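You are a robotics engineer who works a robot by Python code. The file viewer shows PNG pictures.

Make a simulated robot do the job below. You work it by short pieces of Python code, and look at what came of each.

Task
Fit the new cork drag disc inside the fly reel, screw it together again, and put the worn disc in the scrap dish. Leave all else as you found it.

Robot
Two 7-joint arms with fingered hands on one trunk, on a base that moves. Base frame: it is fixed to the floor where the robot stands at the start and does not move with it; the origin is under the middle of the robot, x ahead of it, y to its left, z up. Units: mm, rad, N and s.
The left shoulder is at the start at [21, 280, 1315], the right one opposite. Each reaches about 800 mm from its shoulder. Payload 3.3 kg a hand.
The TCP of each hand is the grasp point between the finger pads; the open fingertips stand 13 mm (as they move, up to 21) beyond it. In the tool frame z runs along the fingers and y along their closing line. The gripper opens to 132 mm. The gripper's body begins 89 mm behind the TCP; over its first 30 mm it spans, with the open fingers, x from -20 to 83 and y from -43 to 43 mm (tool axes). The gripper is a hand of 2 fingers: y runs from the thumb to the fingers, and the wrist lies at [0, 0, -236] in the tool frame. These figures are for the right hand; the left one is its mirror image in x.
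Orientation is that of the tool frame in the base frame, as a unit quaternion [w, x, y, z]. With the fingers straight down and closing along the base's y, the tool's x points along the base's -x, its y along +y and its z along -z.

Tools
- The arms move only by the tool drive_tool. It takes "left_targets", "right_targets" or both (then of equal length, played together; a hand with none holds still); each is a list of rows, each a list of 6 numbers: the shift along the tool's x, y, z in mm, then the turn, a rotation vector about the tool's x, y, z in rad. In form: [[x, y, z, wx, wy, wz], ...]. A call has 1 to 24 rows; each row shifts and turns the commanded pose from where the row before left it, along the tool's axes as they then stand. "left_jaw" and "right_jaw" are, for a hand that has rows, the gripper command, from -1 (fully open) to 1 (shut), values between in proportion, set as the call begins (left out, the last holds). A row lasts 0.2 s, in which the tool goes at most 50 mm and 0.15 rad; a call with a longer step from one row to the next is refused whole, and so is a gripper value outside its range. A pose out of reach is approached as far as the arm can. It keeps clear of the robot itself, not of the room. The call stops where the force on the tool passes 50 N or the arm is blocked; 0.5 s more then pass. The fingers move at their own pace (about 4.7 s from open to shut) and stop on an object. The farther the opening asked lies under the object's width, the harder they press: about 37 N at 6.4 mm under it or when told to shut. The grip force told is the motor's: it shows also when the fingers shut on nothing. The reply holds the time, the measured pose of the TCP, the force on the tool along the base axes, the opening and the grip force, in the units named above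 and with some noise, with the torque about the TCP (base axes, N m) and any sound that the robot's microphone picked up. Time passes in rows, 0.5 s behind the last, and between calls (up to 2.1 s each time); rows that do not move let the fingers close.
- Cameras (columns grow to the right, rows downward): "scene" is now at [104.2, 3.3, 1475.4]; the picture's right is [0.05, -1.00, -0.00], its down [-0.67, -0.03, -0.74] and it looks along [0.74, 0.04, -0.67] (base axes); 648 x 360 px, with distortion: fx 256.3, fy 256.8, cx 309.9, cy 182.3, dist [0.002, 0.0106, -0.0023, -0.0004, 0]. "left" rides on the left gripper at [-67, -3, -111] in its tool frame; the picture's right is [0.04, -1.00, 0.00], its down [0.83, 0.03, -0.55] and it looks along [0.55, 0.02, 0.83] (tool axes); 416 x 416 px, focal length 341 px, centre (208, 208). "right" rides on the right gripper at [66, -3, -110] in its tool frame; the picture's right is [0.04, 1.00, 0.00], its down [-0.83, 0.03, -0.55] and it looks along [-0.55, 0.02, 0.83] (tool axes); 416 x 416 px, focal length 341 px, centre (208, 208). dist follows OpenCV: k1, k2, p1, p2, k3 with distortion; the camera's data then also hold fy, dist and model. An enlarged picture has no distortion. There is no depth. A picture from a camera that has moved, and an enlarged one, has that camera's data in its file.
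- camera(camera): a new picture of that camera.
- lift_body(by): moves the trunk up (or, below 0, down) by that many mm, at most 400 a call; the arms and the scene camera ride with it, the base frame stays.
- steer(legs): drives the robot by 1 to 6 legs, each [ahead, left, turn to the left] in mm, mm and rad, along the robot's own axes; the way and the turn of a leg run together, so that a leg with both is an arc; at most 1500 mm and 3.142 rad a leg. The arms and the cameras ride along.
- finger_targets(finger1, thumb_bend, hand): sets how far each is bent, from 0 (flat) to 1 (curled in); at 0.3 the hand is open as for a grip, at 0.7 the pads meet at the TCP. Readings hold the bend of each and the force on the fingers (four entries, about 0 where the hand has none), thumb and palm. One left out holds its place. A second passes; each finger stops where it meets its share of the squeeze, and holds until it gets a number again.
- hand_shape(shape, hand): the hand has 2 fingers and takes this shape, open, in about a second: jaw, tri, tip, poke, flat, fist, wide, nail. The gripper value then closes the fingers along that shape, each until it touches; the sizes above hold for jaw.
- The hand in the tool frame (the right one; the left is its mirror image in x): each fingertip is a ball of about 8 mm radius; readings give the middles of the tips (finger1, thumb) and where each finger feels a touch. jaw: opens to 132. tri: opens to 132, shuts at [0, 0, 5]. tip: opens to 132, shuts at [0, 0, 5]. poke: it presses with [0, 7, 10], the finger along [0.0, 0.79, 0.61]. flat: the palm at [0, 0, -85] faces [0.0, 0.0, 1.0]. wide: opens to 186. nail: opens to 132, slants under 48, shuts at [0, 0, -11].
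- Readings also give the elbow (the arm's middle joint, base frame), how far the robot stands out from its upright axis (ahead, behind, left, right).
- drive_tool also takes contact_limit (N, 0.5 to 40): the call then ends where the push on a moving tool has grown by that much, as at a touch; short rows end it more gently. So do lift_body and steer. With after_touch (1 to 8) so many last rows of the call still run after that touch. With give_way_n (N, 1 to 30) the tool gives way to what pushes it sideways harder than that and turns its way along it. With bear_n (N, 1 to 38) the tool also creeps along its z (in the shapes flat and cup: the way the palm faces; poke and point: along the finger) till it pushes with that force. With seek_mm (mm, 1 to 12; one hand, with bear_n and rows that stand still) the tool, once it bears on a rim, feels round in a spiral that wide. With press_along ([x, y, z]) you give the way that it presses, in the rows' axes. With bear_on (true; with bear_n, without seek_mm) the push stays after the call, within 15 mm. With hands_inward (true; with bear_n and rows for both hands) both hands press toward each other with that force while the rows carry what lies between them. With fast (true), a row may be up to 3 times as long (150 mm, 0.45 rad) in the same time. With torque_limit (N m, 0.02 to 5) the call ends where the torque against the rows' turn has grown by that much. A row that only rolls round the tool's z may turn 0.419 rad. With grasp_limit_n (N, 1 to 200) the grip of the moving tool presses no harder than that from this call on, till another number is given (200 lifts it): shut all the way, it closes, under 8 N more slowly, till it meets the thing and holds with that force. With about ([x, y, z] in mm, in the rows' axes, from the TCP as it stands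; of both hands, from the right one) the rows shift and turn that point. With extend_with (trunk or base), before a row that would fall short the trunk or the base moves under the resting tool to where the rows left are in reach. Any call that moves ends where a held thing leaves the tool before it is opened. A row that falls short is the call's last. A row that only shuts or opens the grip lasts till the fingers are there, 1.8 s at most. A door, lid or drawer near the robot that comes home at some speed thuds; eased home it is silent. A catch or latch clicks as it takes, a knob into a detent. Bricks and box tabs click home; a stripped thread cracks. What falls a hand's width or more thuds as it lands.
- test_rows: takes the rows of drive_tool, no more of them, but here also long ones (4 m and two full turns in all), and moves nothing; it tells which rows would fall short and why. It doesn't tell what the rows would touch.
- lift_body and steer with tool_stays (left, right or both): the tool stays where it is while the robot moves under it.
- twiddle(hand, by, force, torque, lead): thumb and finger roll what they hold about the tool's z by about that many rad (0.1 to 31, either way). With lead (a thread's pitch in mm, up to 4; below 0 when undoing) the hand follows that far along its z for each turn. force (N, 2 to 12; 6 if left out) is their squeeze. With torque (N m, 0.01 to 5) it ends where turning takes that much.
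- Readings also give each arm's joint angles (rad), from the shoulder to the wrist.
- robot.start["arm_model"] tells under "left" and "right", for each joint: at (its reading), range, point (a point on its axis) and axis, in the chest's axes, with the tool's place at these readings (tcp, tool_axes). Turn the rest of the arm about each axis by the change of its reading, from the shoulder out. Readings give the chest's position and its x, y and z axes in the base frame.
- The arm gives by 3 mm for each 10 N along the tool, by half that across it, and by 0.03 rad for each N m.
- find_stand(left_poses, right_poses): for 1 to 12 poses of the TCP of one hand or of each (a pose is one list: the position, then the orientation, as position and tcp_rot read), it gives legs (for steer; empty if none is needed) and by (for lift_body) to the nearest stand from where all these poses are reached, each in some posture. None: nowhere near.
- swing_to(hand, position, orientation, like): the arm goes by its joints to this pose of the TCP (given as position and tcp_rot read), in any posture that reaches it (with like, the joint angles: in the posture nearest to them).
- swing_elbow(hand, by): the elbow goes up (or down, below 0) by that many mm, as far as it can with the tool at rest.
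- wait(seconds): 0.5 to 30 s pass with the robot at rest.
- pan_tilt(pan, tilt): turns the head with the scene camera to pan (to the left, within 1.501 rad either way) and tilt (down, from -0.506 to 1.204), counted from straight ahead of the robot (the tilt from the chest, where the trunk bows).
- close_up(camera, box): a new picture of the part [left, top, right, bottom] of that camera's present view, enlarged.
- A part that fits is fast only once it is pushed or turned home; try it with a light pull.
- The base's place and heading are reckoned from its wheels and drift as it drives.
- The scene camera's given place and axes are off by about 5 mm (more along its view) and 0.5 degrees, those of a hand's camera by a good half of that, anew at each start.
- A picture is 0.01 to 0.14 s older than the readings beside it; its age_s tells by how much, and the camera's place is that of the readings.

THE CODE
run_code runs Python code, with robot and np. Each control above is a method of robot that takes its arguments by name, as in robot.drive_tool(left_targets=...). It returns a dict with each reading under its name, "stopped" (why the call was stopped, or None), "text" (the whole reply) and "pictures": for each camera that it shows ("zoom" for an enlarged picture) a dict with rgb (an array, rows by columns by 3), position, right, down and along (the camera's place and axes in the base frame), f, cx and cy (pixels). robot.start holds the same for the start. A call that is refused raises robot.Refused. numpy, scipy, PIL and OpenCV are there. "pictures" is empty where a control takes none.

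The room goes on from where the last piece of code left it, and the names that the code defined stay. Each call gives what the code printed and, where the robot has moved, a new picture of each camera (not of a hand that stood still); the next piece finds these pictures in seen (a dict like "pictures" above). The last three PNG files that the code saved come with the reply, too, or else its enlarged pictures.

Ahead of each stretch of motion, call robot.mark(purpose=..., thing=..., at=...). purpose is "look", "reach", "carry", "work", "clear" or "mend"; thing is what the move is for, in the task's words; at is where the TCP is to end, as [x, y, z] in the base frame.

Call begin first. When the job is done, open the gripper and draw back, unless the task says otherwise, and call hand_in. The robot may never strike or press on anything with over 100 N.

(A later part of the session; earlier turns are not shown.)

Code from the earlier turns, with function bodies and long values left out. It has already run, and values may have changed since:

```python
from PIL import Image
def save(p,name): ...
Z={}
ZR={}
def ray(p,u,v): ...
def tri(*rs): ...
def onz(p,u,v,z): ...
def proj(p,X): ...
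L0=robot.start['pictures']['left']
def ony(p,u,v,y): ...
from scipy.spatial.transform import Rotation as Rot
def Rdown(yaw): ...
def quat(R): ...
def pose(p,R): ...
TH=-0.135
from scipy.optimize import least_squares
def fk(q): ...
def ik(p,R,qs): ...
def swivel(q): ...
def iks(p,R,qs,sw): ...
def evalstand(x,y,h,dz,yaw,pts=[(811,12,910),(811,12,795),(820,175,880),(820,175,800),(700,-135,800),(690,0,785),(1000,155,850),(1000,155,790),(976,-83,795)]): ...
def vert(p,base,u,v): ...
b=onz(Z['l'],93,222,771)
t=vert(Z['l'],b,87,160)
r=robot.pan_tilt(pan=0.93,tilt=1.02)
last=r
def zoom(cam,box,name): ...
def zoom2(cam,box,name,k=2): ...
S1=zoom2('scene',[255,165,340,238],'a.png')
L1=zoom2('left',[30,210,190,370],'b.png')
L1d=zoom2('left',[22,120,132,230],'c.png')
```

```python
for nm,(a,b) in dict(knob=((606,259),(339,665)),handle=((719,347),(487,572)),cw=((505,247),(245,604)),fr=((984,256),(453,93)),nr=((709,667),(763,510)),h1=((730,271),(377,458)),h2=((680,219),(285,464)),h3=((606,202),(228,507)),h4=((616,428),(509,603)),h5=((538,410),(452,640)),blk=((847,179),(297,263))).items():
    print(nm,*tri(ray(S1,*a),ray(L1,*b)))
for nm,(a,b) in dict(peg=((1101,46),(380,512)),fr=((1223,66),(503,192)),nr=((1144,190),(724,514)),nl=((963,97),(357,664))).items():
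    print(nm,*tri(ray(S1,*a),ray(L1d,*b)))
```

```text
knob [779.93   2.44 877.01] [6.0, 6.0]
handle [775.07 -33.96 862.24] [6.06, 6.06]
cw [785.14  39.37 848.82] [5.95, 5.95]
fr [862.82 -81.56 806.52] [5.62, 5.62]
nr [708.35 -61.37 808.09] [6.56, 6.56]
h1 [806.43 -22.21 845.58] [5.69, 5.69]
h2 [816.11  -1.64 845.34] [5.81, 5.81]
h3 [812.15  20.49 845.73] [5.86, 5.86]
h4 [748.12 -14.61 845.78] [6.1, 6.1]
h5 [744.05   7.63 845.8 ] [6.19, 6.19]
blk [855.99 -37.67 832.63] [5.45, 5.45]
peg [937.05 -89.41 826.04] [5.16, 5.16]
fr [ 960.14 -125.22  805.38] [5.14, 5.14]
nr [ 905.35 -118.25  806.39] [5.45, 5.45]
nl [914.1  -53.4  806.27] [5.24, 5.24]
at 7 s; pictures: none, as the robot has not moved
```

```python
def Rof(r):
    w,x,y,z=r['left_tcp_rot'];return Rot.from_quat([x,y,z,w]).as_matrix()
def Pof(r): return np.array(r['left_position'],float)
def rows_from(p,R,wps,step=40,astep=0.12):
    rows=[]
    for wp in wps:
        p1=np.array(wp[0],float);R1=wp[1];st=wp[2] if len(wp)>2 else step
        rv=Rot.from_matrix(R.T@R1).as_rotvec()
        n=max(1,int(np.ceil(np.linalg.norm(p1-p)/st)),int(np.ceil(np.linalg.norm(rv)/astep)))
        d=(p1-p)/n
        for i in range(n):
            rows.append([float(a) for a in np.r_[R.T@d,rv/n]]);R=R@Rot.from_rotvec(rv/n).as_matrix()
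        p=p1
    return rows
def show(r,keys=('stopped','t','left_position','left_ft_force','left_moment','left_grip_width','left_grasp_force','left_fingertips','left_finger forces','left_joint angles','left_elbow','chest position')):
    print(' | '.join(f"{k.replace('left_','')}: {r.get(k)}" for k in keys))
    R=Rof(r);print('  tool z',(R[:,2]*1000).round(),'yaw',round(float(np.arctan2(-R[1,0],-R[0,0])),3))
t=robot.test_rows(left_targets=rows_from(Pof(last),Rof(last),[((880,-100,970),Rdown(-0.3)),((780,2,925),Rdown(TH)),((780,2,860),Rdown(TH)),((780,2,930),Rdown(TH)),((790,170,900),Rdown(TH)),((790,170,830),Rdown(TH)),((965,140,880),Rdown(TH)),((965,140,820),Rdown(TH)),((937,-89,822),Rdown(TH))],step=500,astep=1))
print(t['text'])
P2=[(780,2,930),(780,2,820),(790,170,900),(790,170,830),(680,-40,812),(830,-125,812),(965,140,820),(937,-89,822)]
evalstand(412,-193,-0.505,30,TH,P2)
evalstand(412,-193,-0.505,85,TH,P2)
r=robot.close_up(camera='left',box=[200,240,400,416]); Lc=r['pictures']['zoom']; save(Lc,'a.png')
```

```text
left hand would fall short: row 1, 2, 3, 4, 5, 6, 7 (row 1: joint 6 at its end (1 is at the shoulder); short by 182.0 mm and 0.192 rad; another posture of the arm reaches the last pose; with extend_with the robot looks for a place from which the rows are in reach)
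left fingertips at the last pose, as now bent (base frame): [[945.0, -15.0, 818.0], [925.0, -162.0, 819.0]]
stand 412 -193 -0.505 30 table gap 196
(780, 2, 930) [-0.28 -0.08  0.3   2.31  0.01 -1.96  1.62] 25.6 sw 0.0 [ 513.   54. 1058.] wall 299
(780, 2, 820) [-0.26  0.1  -0.01  1.92  0.77 -1.7   1.21] 0.0 sw 0.2 [ 540.   89. 1057.] wall 260
(790, 170, 900) [-0.07 -0.1   1.02  2.09  0.01 -1.96  0.91] 6.8 sw 0.0 [ 562.   40. 1052.] wall 305
(790, 170, 830) [-0.18  0.02  0.69  1.83  0.78 -1.76  0.49] 0.0 sw 0.2 [ 552.   79. 1055.] wall 268
(680, -40, 812) [-0.46  0.24 -0.45  2.08  0.81 -1.57  1.63] 0.0 sw 0.2 [ 505.  141. 1077.] wall 213
(830, -125, 812) [ 0.11  0.04 -0.3   1.53  0.83 -1.66  1.41] 0.0 sw 0.03 [ 620.   15. 1058.] wall 322
(965, 140, 820) [ 0.3   0.37  0.76  1.05 -0.69 -1.51  1.8 ] 0.0 sw 0.2 [ 713.  101. 1098.] wall 224
(937, -89, 822) [ 0.41  0.14  0.25  1.12 -0.89 -1.54  2.55] 0.0 sw 0.2 [ 713.   16. 1092.] wall 309
stand 412 -193 -0.505 85 table gap 196
(780, 2, 930) [-0.28  0.1   0.09  2.14  0.38 -1.89  1.51] 0.0 sw 0.2 [ 536.   95. 1114.] wall 255
(780, 2, 820) [-0.25 -0.08  0.3   1.73  0.02 -1.47  1.6 ] 0.0 sw -0.0 [ 520.   51. 1111.] wall 300
(790, 170, 900) [-0.2   0.01  0.73  1.9   0.62 -1.8   0.62] 0.0 sw 0.2 [ 548.   78. 1110.] wall 270
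(790, 170, 830) [-0.08 -0.01  1.17  1.56 -0.99 -1.49  1.76] 0.0 sw 0.13 [ 570.   69. 1108.] wall 276
(680, -40, 812) [-0.45  0.19 -0.09  1.85 -0.6  -1.34  2.7 ] 0.0 sw 0.2 [ 506.  136. 1130.] wall 217
(830, -125, 812) [ 0.12  0.09 -0.05  1.32 -0.61 -1.4   2.59] 0.0 sw 0.2 [ 634.   34. 1115.] wall 302
(965, 140, 820) [ 0.33  0.37  0.65  0.81 -0.29 -1.29  1.49] 0.0 sw 0.2 [ 720.   97. 1156.] wall 228
(937, -89, 822) [ 0.39  0.14  0.11  0.95 -0.37 -1.34  2.15] 0.0 sw 0.2 [ 707.   14. 1144.] wall 311
at 7 s; pictures: scene, a.png
```

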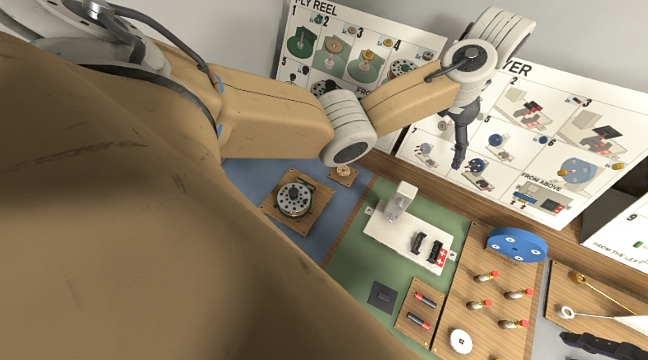

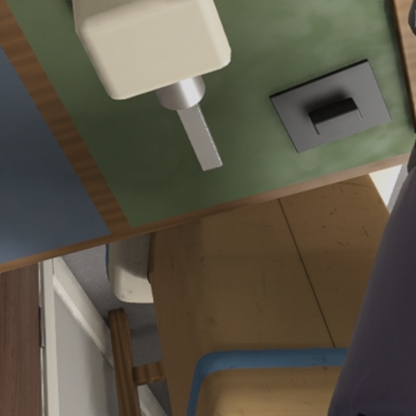

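```python
for uv in [(255,285),(265,273),(326,272),(392,272),(400,280)]: print('grey',onz(L0,*uv,654))
for uv in [(0,268),(130,232),(400,158)]: print('edge',onz(Lc,*uv,797))
for z in (670,700,730): print('greynow',[onz(Lc,*uv,z) for uv in [(108,245),(110,290),(150,302)]])
e=onz(Lc,130,232,797);n=np.array([np.cos(TH),np.sin(TH)])
Rb=Rot.from_euler('z',-0.505).as_matrix()[:2,:2]
for uv in [(255,285),(265,273)]:
    g=Rb@onz(L0,*uv,654)[:2]+[412,-193];print(g,'gap',(e[:2]-g)@n)
r=robot.close_up(camera='right',box=[0,0,200,120]); save(r['pictures']['zoom'],'a.png')
b=onz(Z['w'],31,236,797);print(b,vert(Z['w'],b,33,254))
```

```text
grey [107.87 125.64 654.  ]
grey [137.74 108.69 654.  ]
grey [135.66  -0.83 654.  ]
grey [ 130.72 -119.46  654.  ]
grey [ 109.78 -139.27  654.  ]
edge [604.41 -42.2  797.  ]
edge [ 591.17 -147.72  797.  ]
edge [ 566.34 -339.23  797.  ]
greynow [array([424.04, -57.75, 670.  ]), array([352.8 , -23.22, 670.  ]), array([309.37, -50.92, 670.  ])]
greynow [array([462.3 , -74.05, 700.  ]), array([395.68, -41.76, 700.  ]), array([355.08, -67.66, 700.  ])]
greynow [array([500.57, -90.34, 730.  ]), array([438.57, -60.29, 730.  ]), array([400.79, -84.4 , 730.  ])]
[ 567.19 -135.23] gap 25.434436222087523
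[ 585.13 -164.52] gap 3.7189829675935946
[660.98 316.9  797.  ] (array([659.82, 318.93, 763.59]), [2.34, 2.34])
at 7 s; pictures: a.png
```

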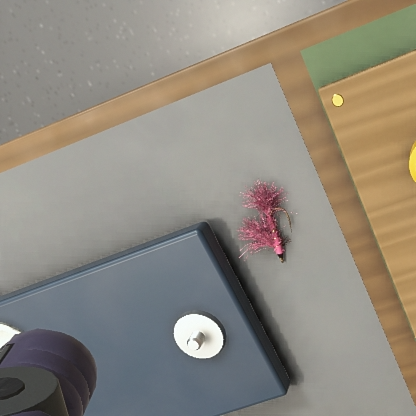

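```python
robot.mark(purpose='reach',thing='fly reel knob',at=[780,2,915])
r=robot.lift_body(by=60,tool_stays='left');last=r;show(r)
t=robot.test_rows(left_targets=rows_from(Pof(last),Rof(last),[((925,-180,995),Rdown(-0.4)),((880,-85,945),Rdown(-0.25)),((780,2,915),Rdown(TH)),((780,2,860),Rdown(TH)),((780,2,930),Rdown(TH)),((790,170,900),Rdown(TH)),((790,170,830),Rdown(TH)),((965,140,880),Rdown(TH)),((965,140,820),Rdown(TH)),((937,-89,822),Rdown(TH))],step=500,astep=1))
print(t['text'])
b=onz(Z['w'],446,137,813);print('tower',b,vert(Z['w'],b,467,64))
```

```text
stopped: None | t: 8.7 | position: [955.8, -272.6, 1018.2] | ft_force: [0.9, 0.5, 0.9] | moment: [-0.01, 0.0, 0.0] | grip_width: 131.7 | grasp_force: 0.0 | fingertips: [[0.2, 73.8, 4.9], [-0.5, -75.0, 5.6]] | finger forces: [0.1, 0.1, 0.0, 0.0, 0.1, 0.1] | joint angles: [0.803, -0.12, -0.244, 0.988, 0.4, -1.81, 1.438] | elbow: [746.4, -104.8, 1222.8] | chest position: [420.0, -197.2, 1404.0]
  tool z [    1.     2. -1000.] yaw -0.509
every row is in reach
left fingertips at the last pose, as now bent (base frame): [[946.0, -15.0, 819.0], [926.0, -163.0, 819.0]]
tower [ 857.95 -232.48  813.  ] (array([ 857.36, -234.34,  942.4 ]), [1.95, 1.95])
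at 9 s; pictures: scene, right
```

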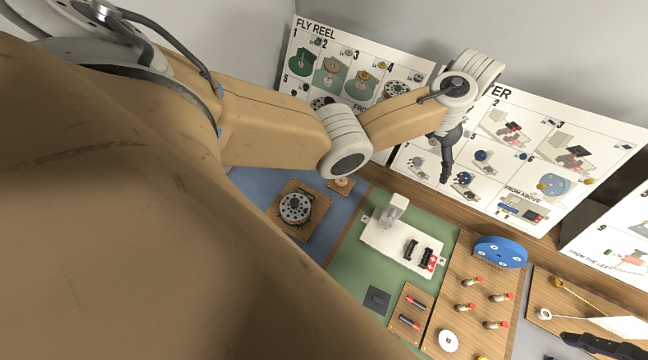

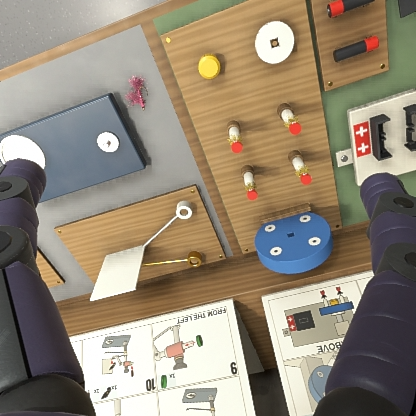

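```python
S2=zoom2('scene',[255,170,360,245],'a.png')
def jaw(w): return float(np.clip(1-2*w/132,-1,1))
CMD=[Pof(last),Rof(last)]
def go(wps,step=35,astep=0.12,hold=0,frm=None,**kw):
    global last,CMD
    p,R=frm if frm is not None else (Pof(last),Rof(last))
    rows=rows_from(p,R,wps,step,astep)+[[0.]*6]*hold
    last=robot.drive_tool(left_targets=rows,**kw);show(last)
    if wps: CMD=[np.array(wps[-1][0],float),wps[-1][1]]
    return last
YK=0.5;RK=Rdown(YK)
robot.mark(purpose='reach',thing='fly reel knob',at=[780,2,915])
last=robot.hand_shape(shape='tip',hand='left')
go([((930,-180,1000),Rdown(-0.25)),((895,-90,962),Rdown(0.03))],step=30,left_jaw=jaw(48))
L2=zoom2('left',[0,0,416,416],'b.png')
```

```text
stopped: None | t: 11.7 | position: [894.7, -91.3, 962.2] | ft_force: [0.1, 0.2, 0.2] | moment: [0.02, 0.01, -0.01] | grip_width: 46.7 | grasp_force: 0.1 | fingertips: [[-0.2, 30.7, 5.0], [-0.1, -32.2, 5.7]] | finger forces: [0.1, 0.1, 0.0, 0.0, 0.0, 0.1] | joint angles: [0.25, 0.22, -0.223, 1.702, 0.688, -1.991, 1.635] | elbow: [683.7, 41.4, 1136.3] | chest position: [418.7, -196.8, 1405.3]
  tool z [   -2.     2. -1000.] yaw 0.028
at 12 s; pictures: scene, left, a.png, b.png
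```

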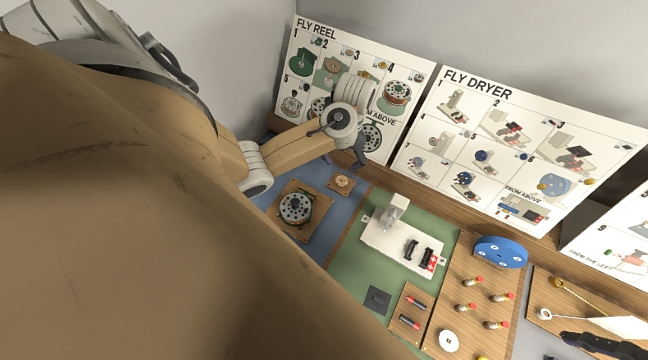

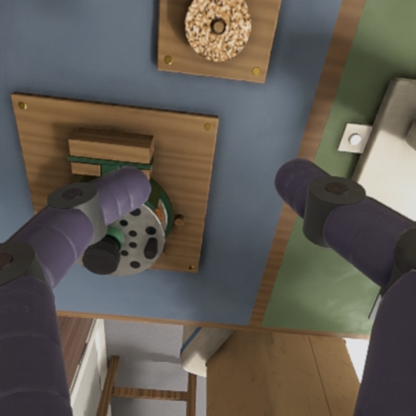

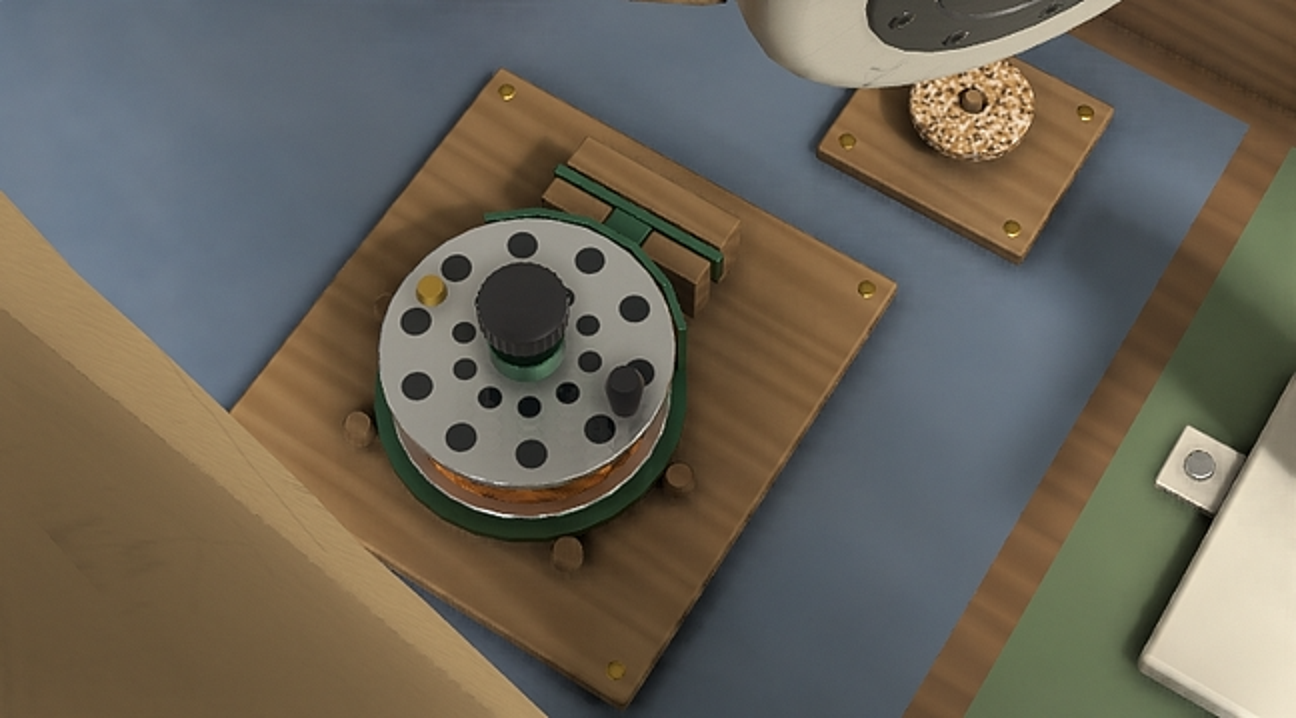

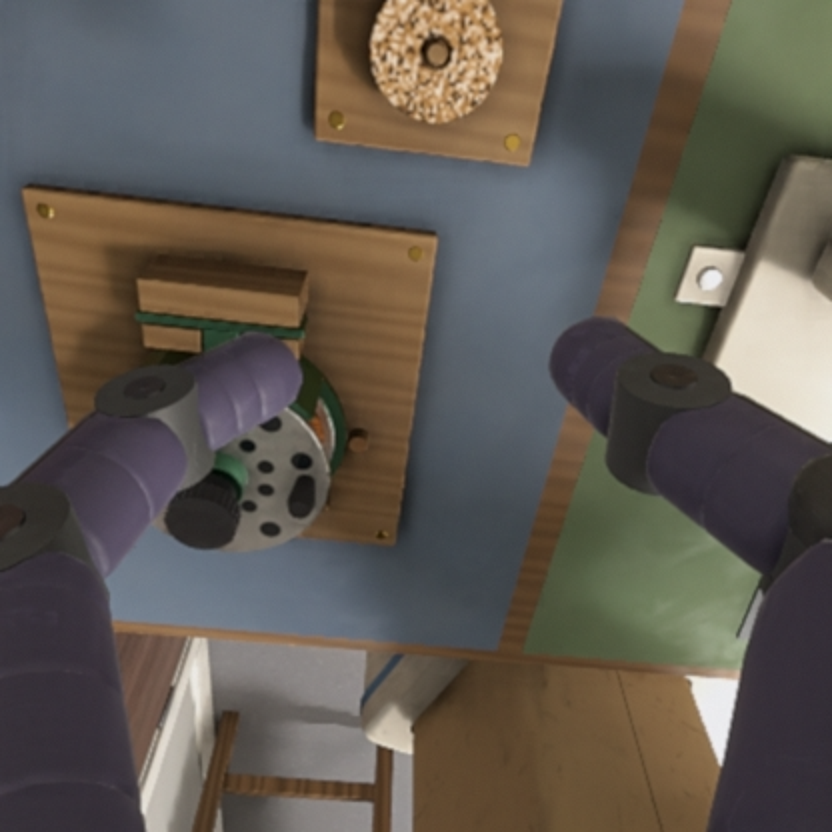

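```python
r2=last
L2d=zoom2('left',[150,0,290,140],'a.png')
L2r=zoom2('left',[60,110,230,280],'b.png')
S3=zoom2('scene',[300,120,390,200],'c.png')
```

```text
at 12 s; pictures: a.png, b.png, c.png
```

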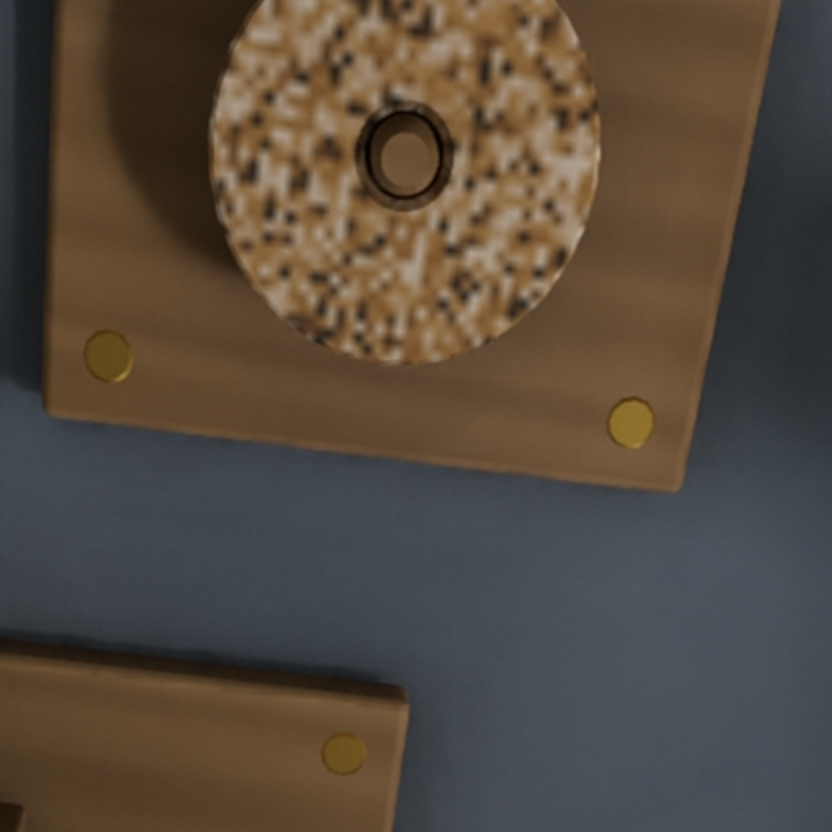

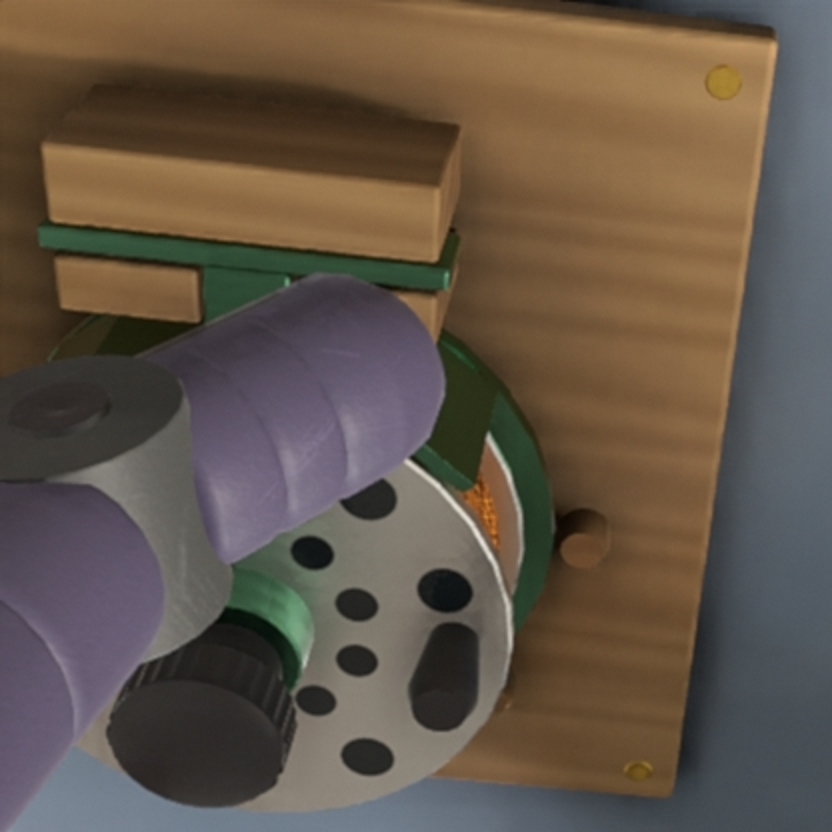

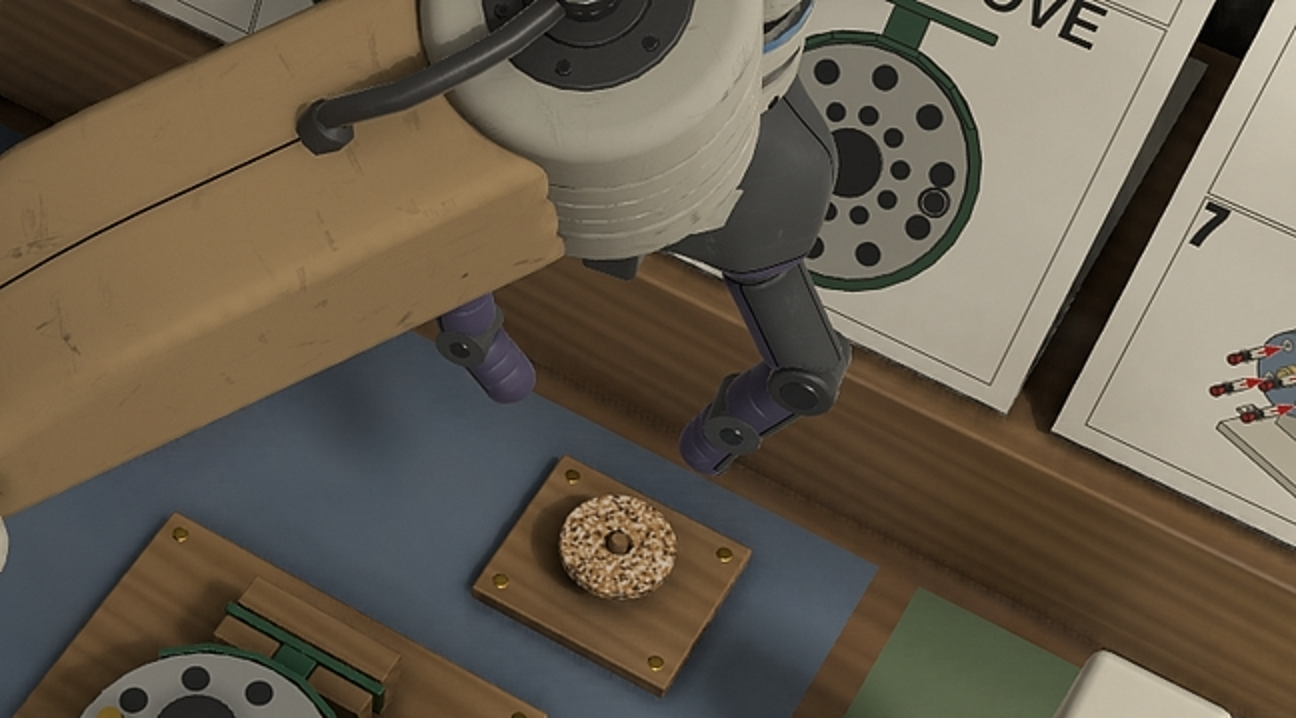

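```python
OBS=[]
def add(p,cam,d,old=False):
    for k,uv in d.items(): OBS.append((p,cam,k,uv,old))
add(S1,'s',dict(knob=(606,259),handle=(719,347),cw=(505,247),fr=(984,256),nr=(709,667),fl=(590,44),nl=(292,415),h1=(730,271),h2=(680,219),h3=(606,202),h4=(616,428),h5=(538,410),h6=(691,401),peg=(1101,46),dfr=(1223,66),dnr=(1144,190),dnl=(963,97)))
add(S2,'s',dict(knob=(522,302),cw=(430,288),fr=(866,289),nr=(616,669),fl=(506,92),h1=(634,308),h2=(590,260),h3=(522,244),h4=(531,453),h5=(460,437),h6=(599,428),dfr=(1085,113),dnr=(1012,228),dnl=(847,141),tab=(1199,464)))
add(S3,'s',dict(dfl=(572,476),dfr=(724,554),dnr=(655,662),dnl=(500,581),fl=(180,535),h3=(195,678),h2=(259,692)))
add(L1,'l',dict(knob=(339,665),handle=(487,572),cw=(245,604),fr=(453,93),nr=(763,510),h1=(377,458),h2=(285,464),h3=(228,507),h4=(509,603),h5=(452,640),h6=(467,489)))
add(L1d,'l',dict(peg=(380,512),dfr=(503,192),dnr=(724,514),dnl=(357,664),dfl=(117,369)))
add(L2,'l',dict(fl=(45,211),tab=(710,279)))
add(L2d,'l',dict(peg=(407,161),dnl=(108,356),dnr=(631,423),fr=(343,754)))
add(L2r,'l',dict(knob=(198,745),handle=(441,709),nr=(638,771),h6=(445,590),h4=(367,757)))
add(Z['a'],'s',dict(fl=(196,46),fr=(508,86),nl=(121,287),nr=(471,336),knob=(323,86)),True)
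add(Z['b'],'s',dict(dfl=(209,136),dfr=(449,165),dnl=(186,264),dnr=(434,293)),True)
add(ZR['a'],'r',dict(nr=(236,81),fr=(148,262),dnr=(76,302),dnl=(183,313),dfr=(53,352)),True)
TOBS=[]  # (pic,cam,world point,uv,sigma mm)
def tipw(r,i): return Pof(r)+Rof(r)@np.array(r['left_fingertips'][i])
def corr(p,e):
    B=np.array([p['right'],p['down'],p['along']]).T
    U,_,Vt=np.linalg.svd(B);B=U@Vt
    q=dict(p);q['position']=np.array(p['position'])+B@e[:3]
    B2=B@Rot.from_rotvec(e[3:6]/1000).as_matrix()
    q['right'],q['down'],q['along']=B2.T;return q
def bundle(verbose=True):
    global E,PTS
    names=sorted({o[2] for o in OBS if sum(b[2]==o[2] for b in OBS)>1})
    X0=np.array([tri(*[ray(o[0],*o[3]) for o in OBS if o[2]==n])[0] for n in names])
    grp=sorted({tuple(np.round(o[0]['position']/4)) for o in OBS+TOBS});G=len(grp)
    sig=np.r_[4,4,7,8,8,8, 2.5,2.5,4,5,5,5, 2.5,2.5,4,5,5,5, 8,8,15, np.tile([.3,.3,.3,1,1,1],G)];n0=len(sig)
    def f(x):
        Es=dict(s=x[:6],l=x[6:12],r=x[12:18]);res=[x[:n0]/sig];X=x[n0:].reshape(-1,3);cache={}
        def C(p,cam):
            if id(p) not in cache:
                g=grp.index(tuple(np.round(p['position']/4)));cache[id(p)]=corr(p,Es[cam]+x[21+6*g:27+6*g])
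            return cache[id(p)]
        for p,cam,k,uv,old in OBS:
            if k not in names: continue
            P=X[names.index(k)]
            if old: P=P+np.array([x[18],x[19],0])+np.cross([0,0,x[20]/1000],P-[412,-193,0])
            q=C(p,cam);d=np.linalg.norm(P-q['position'])
            res.append((proj(q,P)-uv)*d/q['f']/(0.2+d/3000))
        for p,cam,P,uv,s in TOBS:
            q=C(p,cam);d=np.linalg.norm(P-q['position']);res.append((proj(q,P)-uv)*d/q['f']/s)
        return np.concatenate(res)
    s=least_squares(f,np.r_[np.zeros(n0),X0.ravel()])
    E=dict(s=s.x[:6],l=s.x[6:12],r=s.x[12:18]);PTS=dict(zip(names,s.x[n0:].reshape(-1,3)))
    sd=np.sqrt(np.diag(np.linalg.inv(s.jac.T@s.jac)))
    print('rms',np.sqrt(np.mean(s.fun**2)),E,'odo',s.x[18:21],'sd l',sd[6:12])
    if verbose:
        for i,n in enumerate(names): print(n,PTS[n],sd[n0+3*i:n0+3+3*i])
bundle()
for i in (0,1): print(proj(corr(L2,E['l']),tipw(r2,i)),proj(L2,tipw(r2,i)),proj(corr(S3,E['s']),tipw(r2,i)),proj(S3,tipw(r2,i)))
```

```text
rms 1.6026804813092628 {'s': array([ 7.33,  3.55, 11.74, -3.64,  5.89, -7.03]), 'l': array([-0.29,  2.02,  4.33, -0.38, -2.38,  3.19]), 'r': array([ 1.22,  2.2 , -3.71, -2.15,  1.54,  1.97])} odo [-9.5   3.77  6.39] sd l [1.7  2.18 2.53 2.72 3.21 3.16]
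cw [786.69  28.53 851.97] [1.64 2.02 2.9 ]
dfl [965.33 -69.62 812.29] [2.17 1.85 2.98]
dfr [ 956.84 -132.51  811.89] [2.08 1.62 2.94]
dnl [912.26 -62.3  812.03] [1.95 1.76 2.95]
dnr [ 903.66 -125.12  811.94] [1.86 1.55 2.92]
fl [881.66  51.84 812.52] [1.98 2.22 3.01]
fr [862.32 -89.51 811.91] [1.73 1.61 2.92]
h1 [807.5  -31.51 849.34] [1.6  1.77 2.87]
h2 [817.09 -11.7  849.19] [1.65 1.86 2.88]
h3 [813.18  10.   849.32] [1.68 1.95 2.89]
h4 [750.55 -23.52 849.21] [1.48 1.76 2.87]
h5 [746.59  -2.18 849.08] [1.51 1.86 2.9 ]
h6 [775.69 -34.54 834.19] [1.52 1.73 2.9 ]
handle [776.42 -42.24 865.34] [1.5  1.68 2.82]
knob [781.67  -6.84 879.49] [1.55 1.83 2.78]
nl [731.01  72.53 811.66] [1.82 2.29 3.24]
nr [711.4  -69.12 812.32] [1.36 1.58 2.95]
peg [934.42 -97.39 831.36] [2.   1.67 2.89]
tab [ 849.38 -208.64  810.83] [1.63 1.33 2.99]
[261.67 365.23] [263.59 376.71] [505.33 382.55] [538.38 403.89]
[587.36 351.54] [578.89 364.6 ] [701.79 451.33] [732.64 470.36]
at 12 s; pictures: none, as the robot has not moved
```

```python
OBS=[o for o in OBS if not(o[2]=='h6' and o[1]=='s')]
TOBS=[(S3,'s',tipw(r2,0),np.array([511,378]),1.0),(S3,'s',tipw(r2,1),np.array([704,449]),1.0),(L2,'l',tipw(r2,0),np.array([254,381]),1.0),(L2,'l',tipw(r2,1),np.array([598,366]),1.0)]
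bundle()
k=PTS['knob']
go([((815,-30,935),Rdown(0.36)),((k[0],k[1],k[2]+24),RK)],step=28)
r3=last
L3=zoom2('left',[0,0,416,416],'a.png')
L3z=zoom2('left',[110,30,320,240],'b.png')
S4=zoom2('scene',[255,170,340,240],'c.png')
```

```text
rms 0.3730003619078318 {'s': array([ 4.44,  4.4 ,  8.13, -4.7 ,  7.77, -9.84]), 'l': array([-0.66, -1.24,  6.57, -2.37, -2.74,  2.5 ]), 'r': array([ 0.81,  0.23, -3.91, -2.01, -0.35,  0.3 ])} odo [-6.37  3.6   5.5 ] sd l [0.8  0.83 1.05 2.67 2.68 2.76]
cw [786.19  30.8  847.08] [0.8  0.85 1.26]
dfl [966.3  -68.6  807.79] [0.81 0.79 1.23]
dfr [ 957.81 -132.08  807.64] [0.77 0.69 1.15]
dnl [912.93 -61.37 807.41] [0.72 0.67 1.16]
dnr [ 904.39 -124.66  807.46] [0.69 0.62 1.11]
fl [881.83  53.73 807.14] [0.83 0.91 1.3 ]
fr [862.72 -88.8  807.25] [0.67 0.63 1.14]
h1 [807.31 -29.89 844.54] [0.71 0.71 1.18]
h2 [816.93  -9.92 844.38] [0.72 0.72 1.19]
h3 [812.94  12.   844.47] [0.75 0.78 1.22]
h4 [749.84 -22.18 844.37] [0.76 0.72 1.19]
h5 [745.74  -0.22 844.18] [0.8  0.8  1.27]
h6 [788.04 -40.65 844.47] [0.86 0.75 1.31]
handle [776.22 -41.18 860.84] [0.72 0.66 1.12]
knob [781.27  -5.34 874.87] [0.72 0.7  1.09]
nl [729.38  74.51 806.91] [1.26 1.11 1.85]
nr [710.44 -68.3  807.39] [0.81 0.72 1.26]
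peg [935.35 -96.8  827.24] [0.72 0.64 1.13]
tab [ 849.81 -209.    805.64] [0.73 0.73 1.3 ]
stopped: None | t: 14.2 | position: [780.1, -3.1, 898.2] | ft_force: [0.8, -0.4, 0.0] | moment: [-0.01, -0.02, 0.04] | grip_width: 47.2 | grasp_force: 0.0 | fingertips: [[-0.2, 31.9, 4.9], [-0.1, -32.2, 5.7]] | finger forces: [0.0, 0.0, 0.0, 0.0, 0.1, 0.0] | joint angles: [-0.251, 0.232, -0.166, 1.995, 0.946, -1.791, 1.868] | elbow: [559.4, 113.2, 1123.3] | chest position: [417.7, -195.1, 1404.7]
  tool z [    0.    -2. -1000.] yaw 0.501
at 14 s; pictures: scene, left, a.png, b.png, c.png
```

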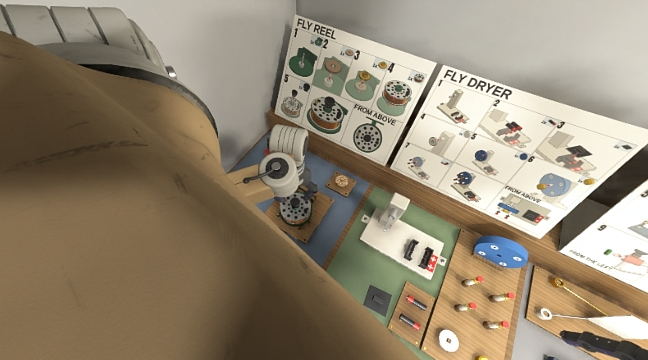

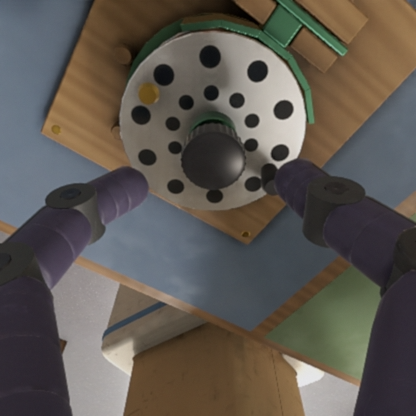

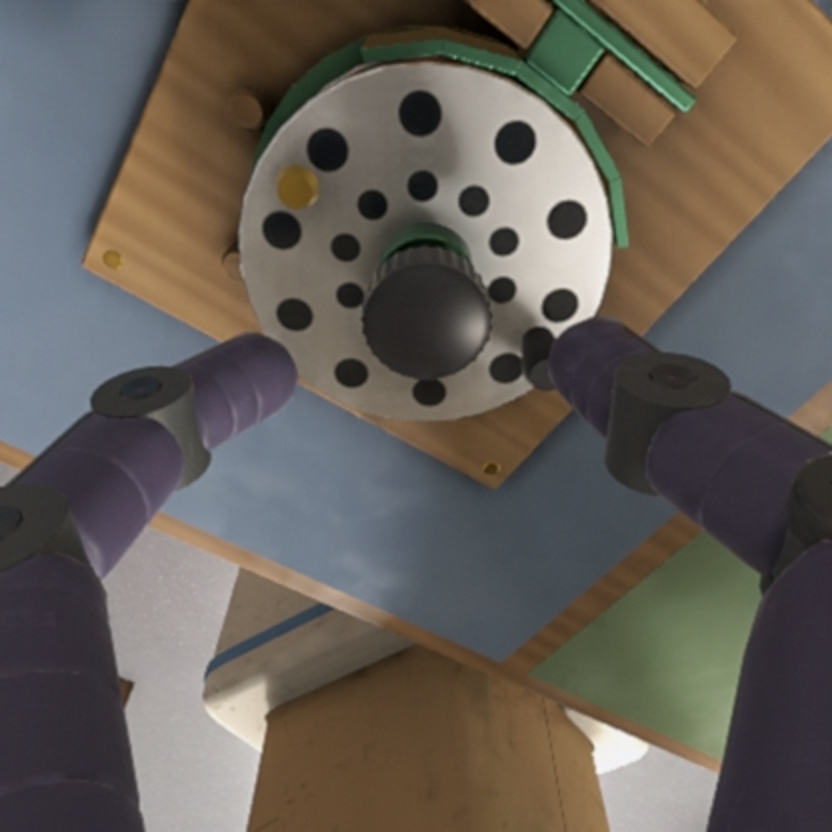

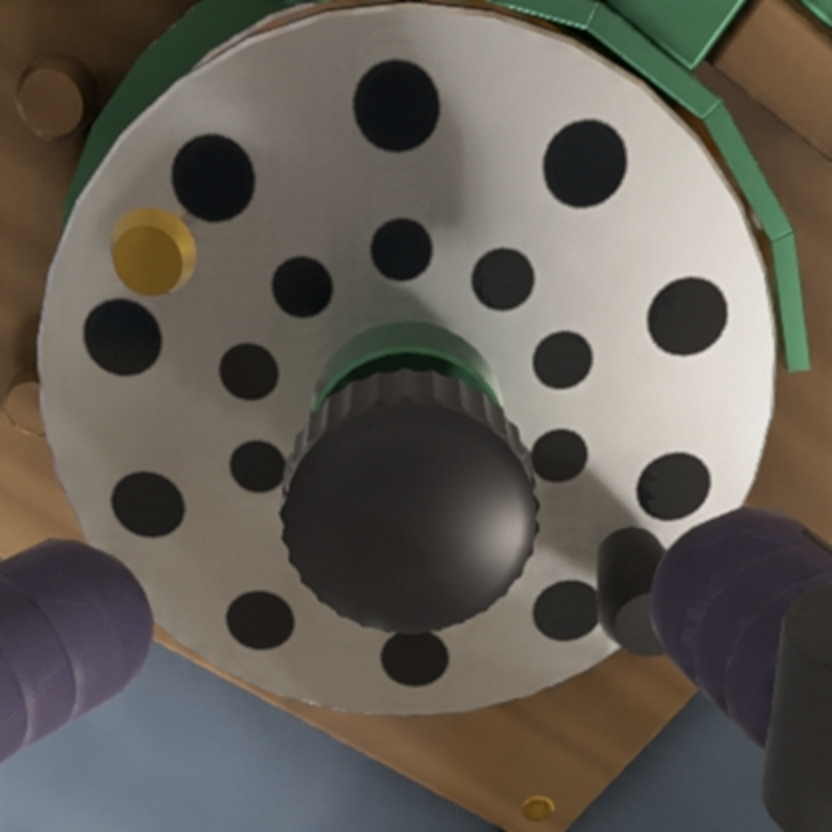

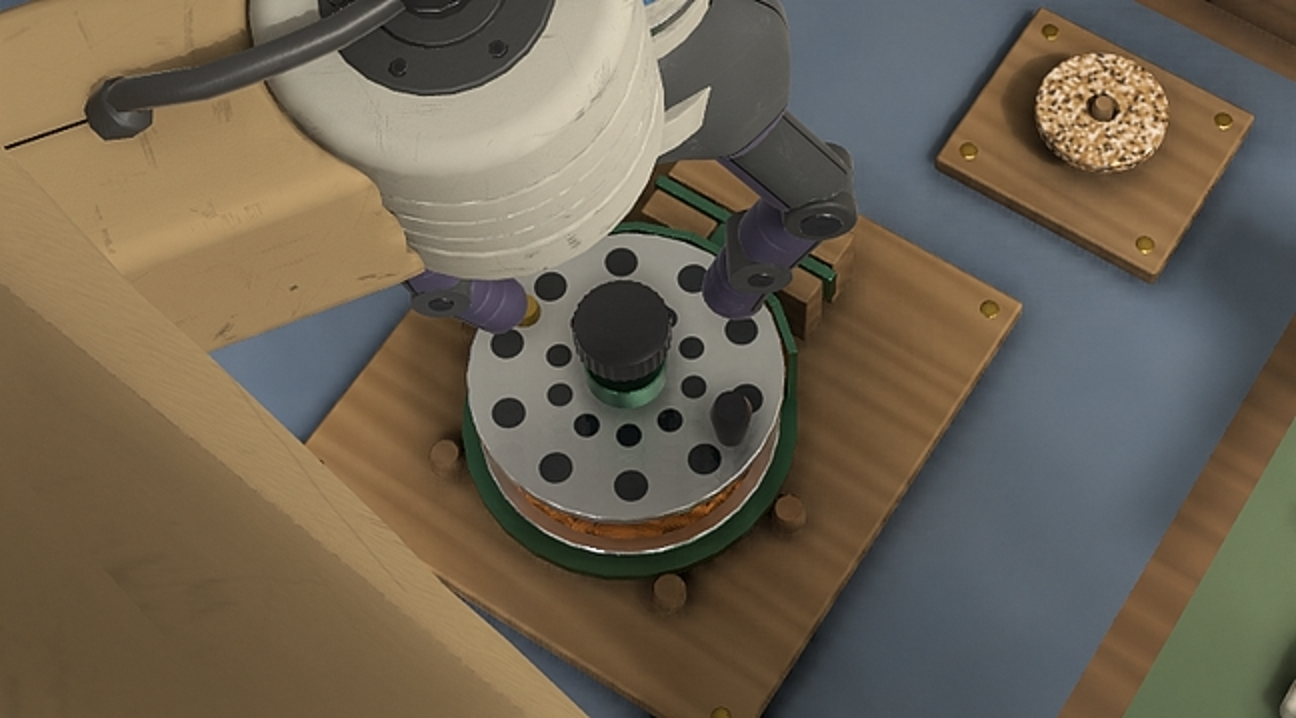

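```python
add(L3z,'l',dict(h3=(396,105),h2=(585,163),h1=(687,316),h6=(673,486),h4=(414,658),h5=(260,620),h7=(148,504),h8=(122,336),h9=(213,177),h10=(567,610),knob=(410,516),nr=(538,807),cw=(149,258)))
add(L3,'l',dict(nl=(112,260)))
add(S4,'s',dict(h3=(621,261),h1=(740,330),h4=(631,485),h5=(555,467),h7=(508,412),h8=(507,343),h9=(550,286),h10=(704,458),knob=(621,323),fr=(989,309),dfl=(1050,31),dfr=(1223,120),dnr=(1145,244),dnl=(968,151)))
TOBS+=[(S4,'s',tipw(r3,0),np.array([499,303]),1.0),(S4,'s',tipw(r3,1),np.array([732,291]),1.0)]
bundle()
H=np.array([PTS['h%d'%i] for i in range(1,11)]);print('holes centre',H.mean(0))
def cl(p): return corr(p,E['l'])
def cs(p): return corr(p,E['s'])
def circ(P):
    P=np.array(P)[:,:2];A=np.c_[2*P,np.ones(len(P))];s=np.linalg.lstsq(A,(P**2).sum(1),rcond=None)[0]
    r=np.sqrt(s[2]+s[:2]@s[:2]);return s[:2],round(float(r),2),round(float(np.std(np.linalg.norm(P-s[:2],axis=1))),2)
print('flange',circ([onz(cl(L3z),*uv,H[:,2].mean()) for uv in [(39,350),(775,360),(410,715),(410,8),(150,622),(745,508)]]))
print('knob',circ([onz(cl(L3z),*uv,PTS['knob'][2]) for uv in [(281,520),(540,512),(410,632),(410,401)]]))
import cv2
def draw(p,circles,name,pts=()):
    im=np.ascontiguousarray(p['rgb']).copy();a=np.linspace(0,2*np.pi,72)
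    for c,r in circles:
        for t in a:
            u=proj(p,np.array(c)+[r*np.cos(t),r*np.sin(t),0]);cv2.circle(im,(int(u[0]),int(u[1])),1,(255,0,0),-1)
    for P in pts:
        u=proj(p,P);cv2.drawMarker(im,(int(u[0]),int(u[1])),(0,255,255),cv2.MARKER_CROSS,12,1)
        cv2.circle(im,(int(u[0]),int(u[1])),int(8*p['f']/((P-p['position'])@p['along'])),(0,255,255),1)
    Image.fromarray(im).save(name)
c=H.mean(0);zk=PTS['knob'][2]
C=[((c[0],c[1],c[2]),12),((c[0],c[1],c[2]+10),12),((c[0],c[1],zk),14),((c[0],c[1],zk-12),14)]
draw(cl(L1),C,'a.png');draw(cl(L3),C,'b.png',[tipw(r3,0),tipw(r3,1)]);draw(cs(S4),C,'c.png',[tipw(r3,0),tipw(r3,1)])
```

```text
rms 0.3951099234469688 {'s': array([ 3.34,  4.58,  5.15, -3.91,  8.46, -9.22]), 'l': array([-0.61, -1.28,  5.14, -2.17, -3.24,  3.17]), 'r': array([ 0.82, -0.28, -5.17, -2.5 , -1.01,  0.62])} odo [-5.35  3.1   5.75] sd l [0.62 0.73 0.81 2.03 2.11 2.4 ]
cw [786.06  31.52 847.2 ] [0.55 0.57 1.02]
dfl [966.96 -68.27 807.68] [0.7  0.68 1.08]
dfr [ 958.39 -131.96  807.47] [0.67 0.61 1.03]
dnl [913.4  -60.93 807.16] [0.61 0.57 1.  ]
dnr [ 904.78 -124.51  807.26] [0.59 0.53 0.98]
fl [882.31  54.75 806.88] [0.68 0.7  1.1 ]
fr [862.96 -88.45 807.03] [0.55 0.51 0.98]
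h1 [807.21 -29.16 844.39] [0.51 0.48 0.96]
h10 [765.63 -36.77 844.44] [0.53 0.52 1.08]
h2 [816.9   -9.17 844.32] [0.53 0.51 0.97]
h3 [812.94  12.8  844.46] [0.54 0.53 1.  ]
h4 [749.52 -21.43 844.31] [0.5  0.49 0.96]
h5 [745.49   0.51 844.21] [0.52 0.52 0.99]
h6 [787.64 -39.86 844.11] [0.52 0.48 0.96]
h7 [755.23  20.51 844.41] [0.58 0.57 1.12]
h8 [774.81  31.16 844.24] [0.58 0.58 1.17]
h9 [796.83  28.17 844.26] [0.57 0.58 1.23]
handle [776.04 -40.52 860.8 ] [0.53 0.5  0.96]
knob [781.27  -4.37 874.7 ] [0.5  0.48 0.9 ]
nl [728.85  75.55 807.1 ] [0.64 0.7  1.13]
nr [710.04 -67.72 807.1 ] [0.51 0.49 1.04]
peg [935.91 -96.58 827.2 ] [0.62 0.57 1.02]
tab [ 849.88 -209.19  805.43] [0.62 0.61 1.17]
holes centre [781.22  -4.32 844.32]
flange (array([780.84,  -4.38]), 45.89, 0.26)
knob (array([780.87,  -4.46]), 13.72, 0.13)
at 14 s; pictures: a.png, b.png, c.png
```

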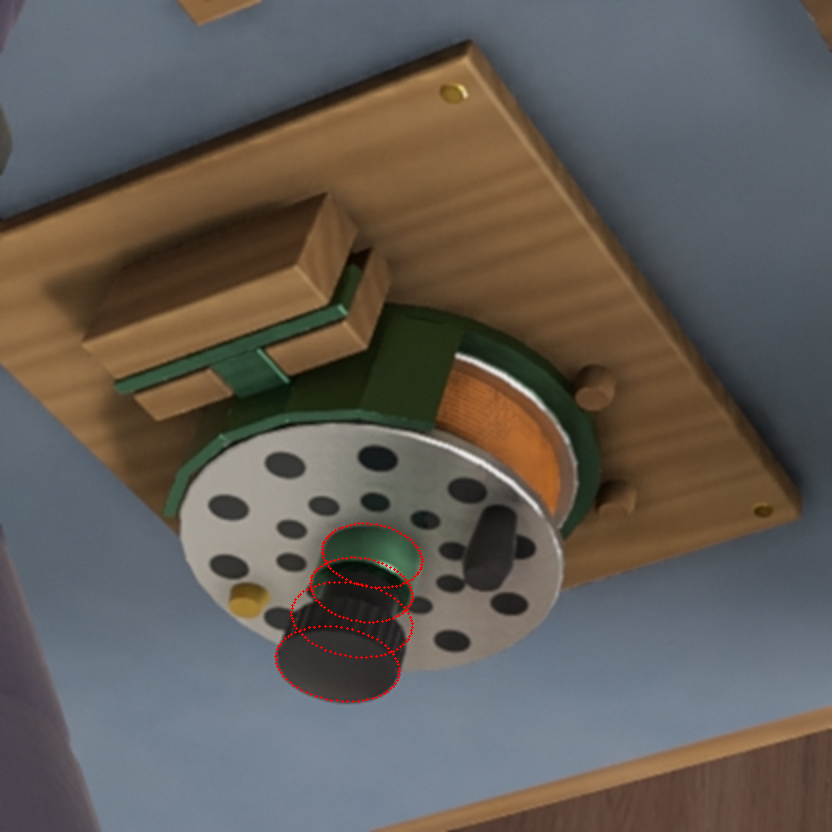

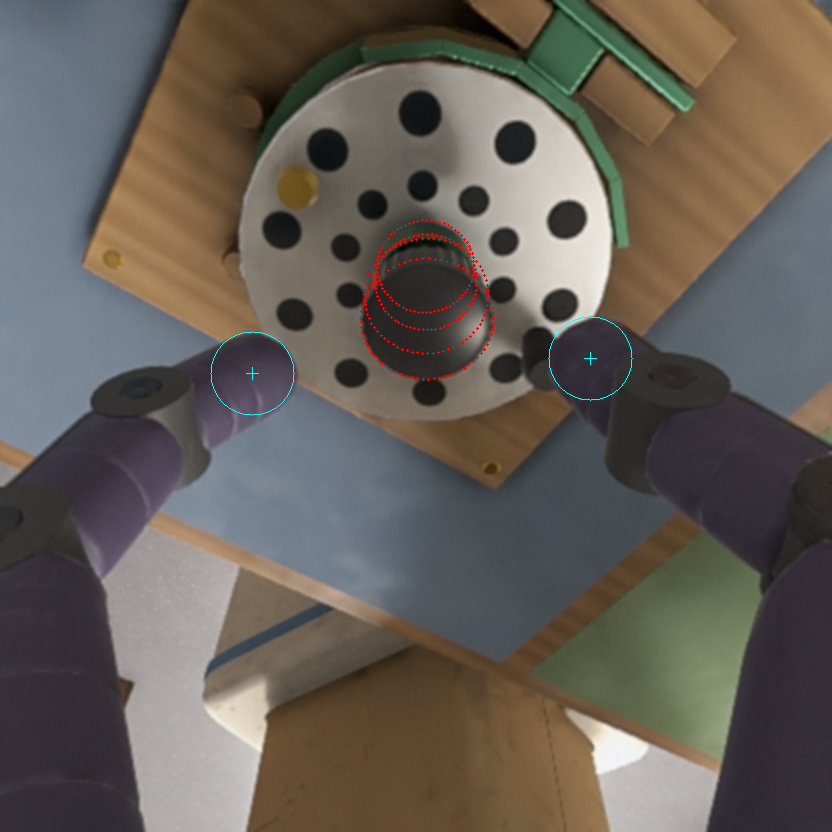

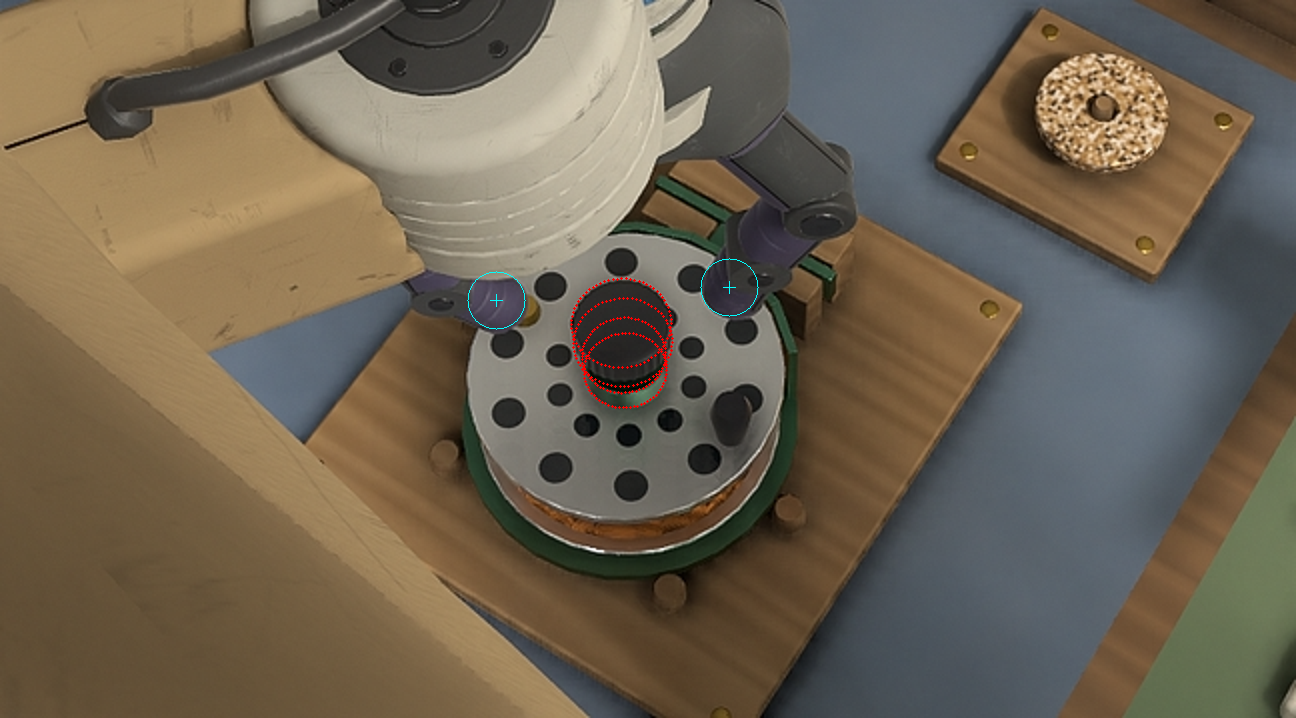

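```python
AXY=np.array([781.2,-4.3])
def at(z,xy=None): 
    xy=AXY if xy is None else xy
    return np.array([xy[0],xy[1],z],float)
robot.mark(purpose='reach',thing='fly reel knob',at=at(875).tolist())
go([(at(875),RK)],step=12,left_jaw=jaw(36))
robot.mark(purpose='work',thing='fly reel knob',at=at(880).tolist())
last=robot.twiddle(hand='left',by=-18.8,lead=-1.0);print(last['text'])
p=zoom2('left',[90,70,330,310],'a.png');Lk=p
Sk=zoom2('scene',[270,185,320,230],'b.png')
```

```text
stopped: None | t: 15.1 | position: [781.4, -5.4, 876.8] | ft_force: [0.4, -0.1, -0.2] | moment: [-0.01, 0.0, 0.03] | grip_width: 34.9 | grasp_force: 0.0 | fingertips: [[-0.1, 25.6, 4.6], [0.2, -24.7, 5.1]] | finger forces: [0.0, 0.1, 0.0, 0.1, 0.0, 0.0] | joint angles: [-0.236, 0.133, -0.098, 1.897, 0.955, -1.7, 1.758] | elbow: [547.2, 93.9, 1119.9] | chest position: [417.6, -195.4, 1404.7]
  tool z [    0.    -2. -1000.] yaw 0.501
t: 82.6
left_position: [779.8, -5.4, 879.3]
left_tcp_rot: [-0.001, -0.702, 0.712, -0.007]
left_ft_force: [-0.3, -0.2, 0.3]
left_mean force: [-0.36, -0.05, 0.19]
left_moment: [0.03, 0.01, -0.01]
left_grip_width: 31.4
left_grasp_force: 0.1
left_shape: tip
left_bend: [0.6, 0.6]
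left_finger forces: [0.0, 0.0, 0.0, 0.0, 0.1, 0.1]
left_fingertips: [[0.7, 23.9, 6.9], [0.2, -24.7, 5.1]]
left_joint angles: [-0.199, 0.202, -0.209, 1.878, 1.246, -1.733, 2.644]
left_elbow: [569.9, 99.9, 1121.1]
right_position: [602.7, -558.2, 1138.2]
right_tcp_rot: [0.0, 0.252, 0.968, 0.0]
right_ft_force: [0.4, 0.1, 0.7]
right_mean force: [0.03, -0.11, -0.36]
right_moment: [0.0, 0.01, -0.01]
right_grip_width: 132.0
right_grasp_force: 0.0
right_shape: jaw
right_bend: [0.3, 0.3]
right_finger forces: [0.1, 0.1, 0.1, 0.1, 0.0, 0.1]
right_fingertips: [[0.0, 73.7, 4.8], [-0.2, -74.2, 5.3]]
right_joint angles: [1.808, 0.581, -1.723, 2.04, -1.463, 0.166, 1.454]
right_elbow: [450.4, -691.0, 1459.5]
trunk travel left (down, up): [-687.0, 74.0]
robot x, y, heading: [412.1, -192.6, -0.503]
stands out: [381.0, 300.0, 431.0, 478.0]
chest position: [417.7, -195.2, 1405.0]
chest axes: [[0.8733, -0.4871, -0.0034], [0.4871, 0.8733, -0.0001], [0.003, -0.0016, 1.0]]
head pan, tilt: [0.93, 1.021]
fingers rolled: -16.773
strokes: 7
at 83 s; pictures: scene, left, a.png, b.png
```

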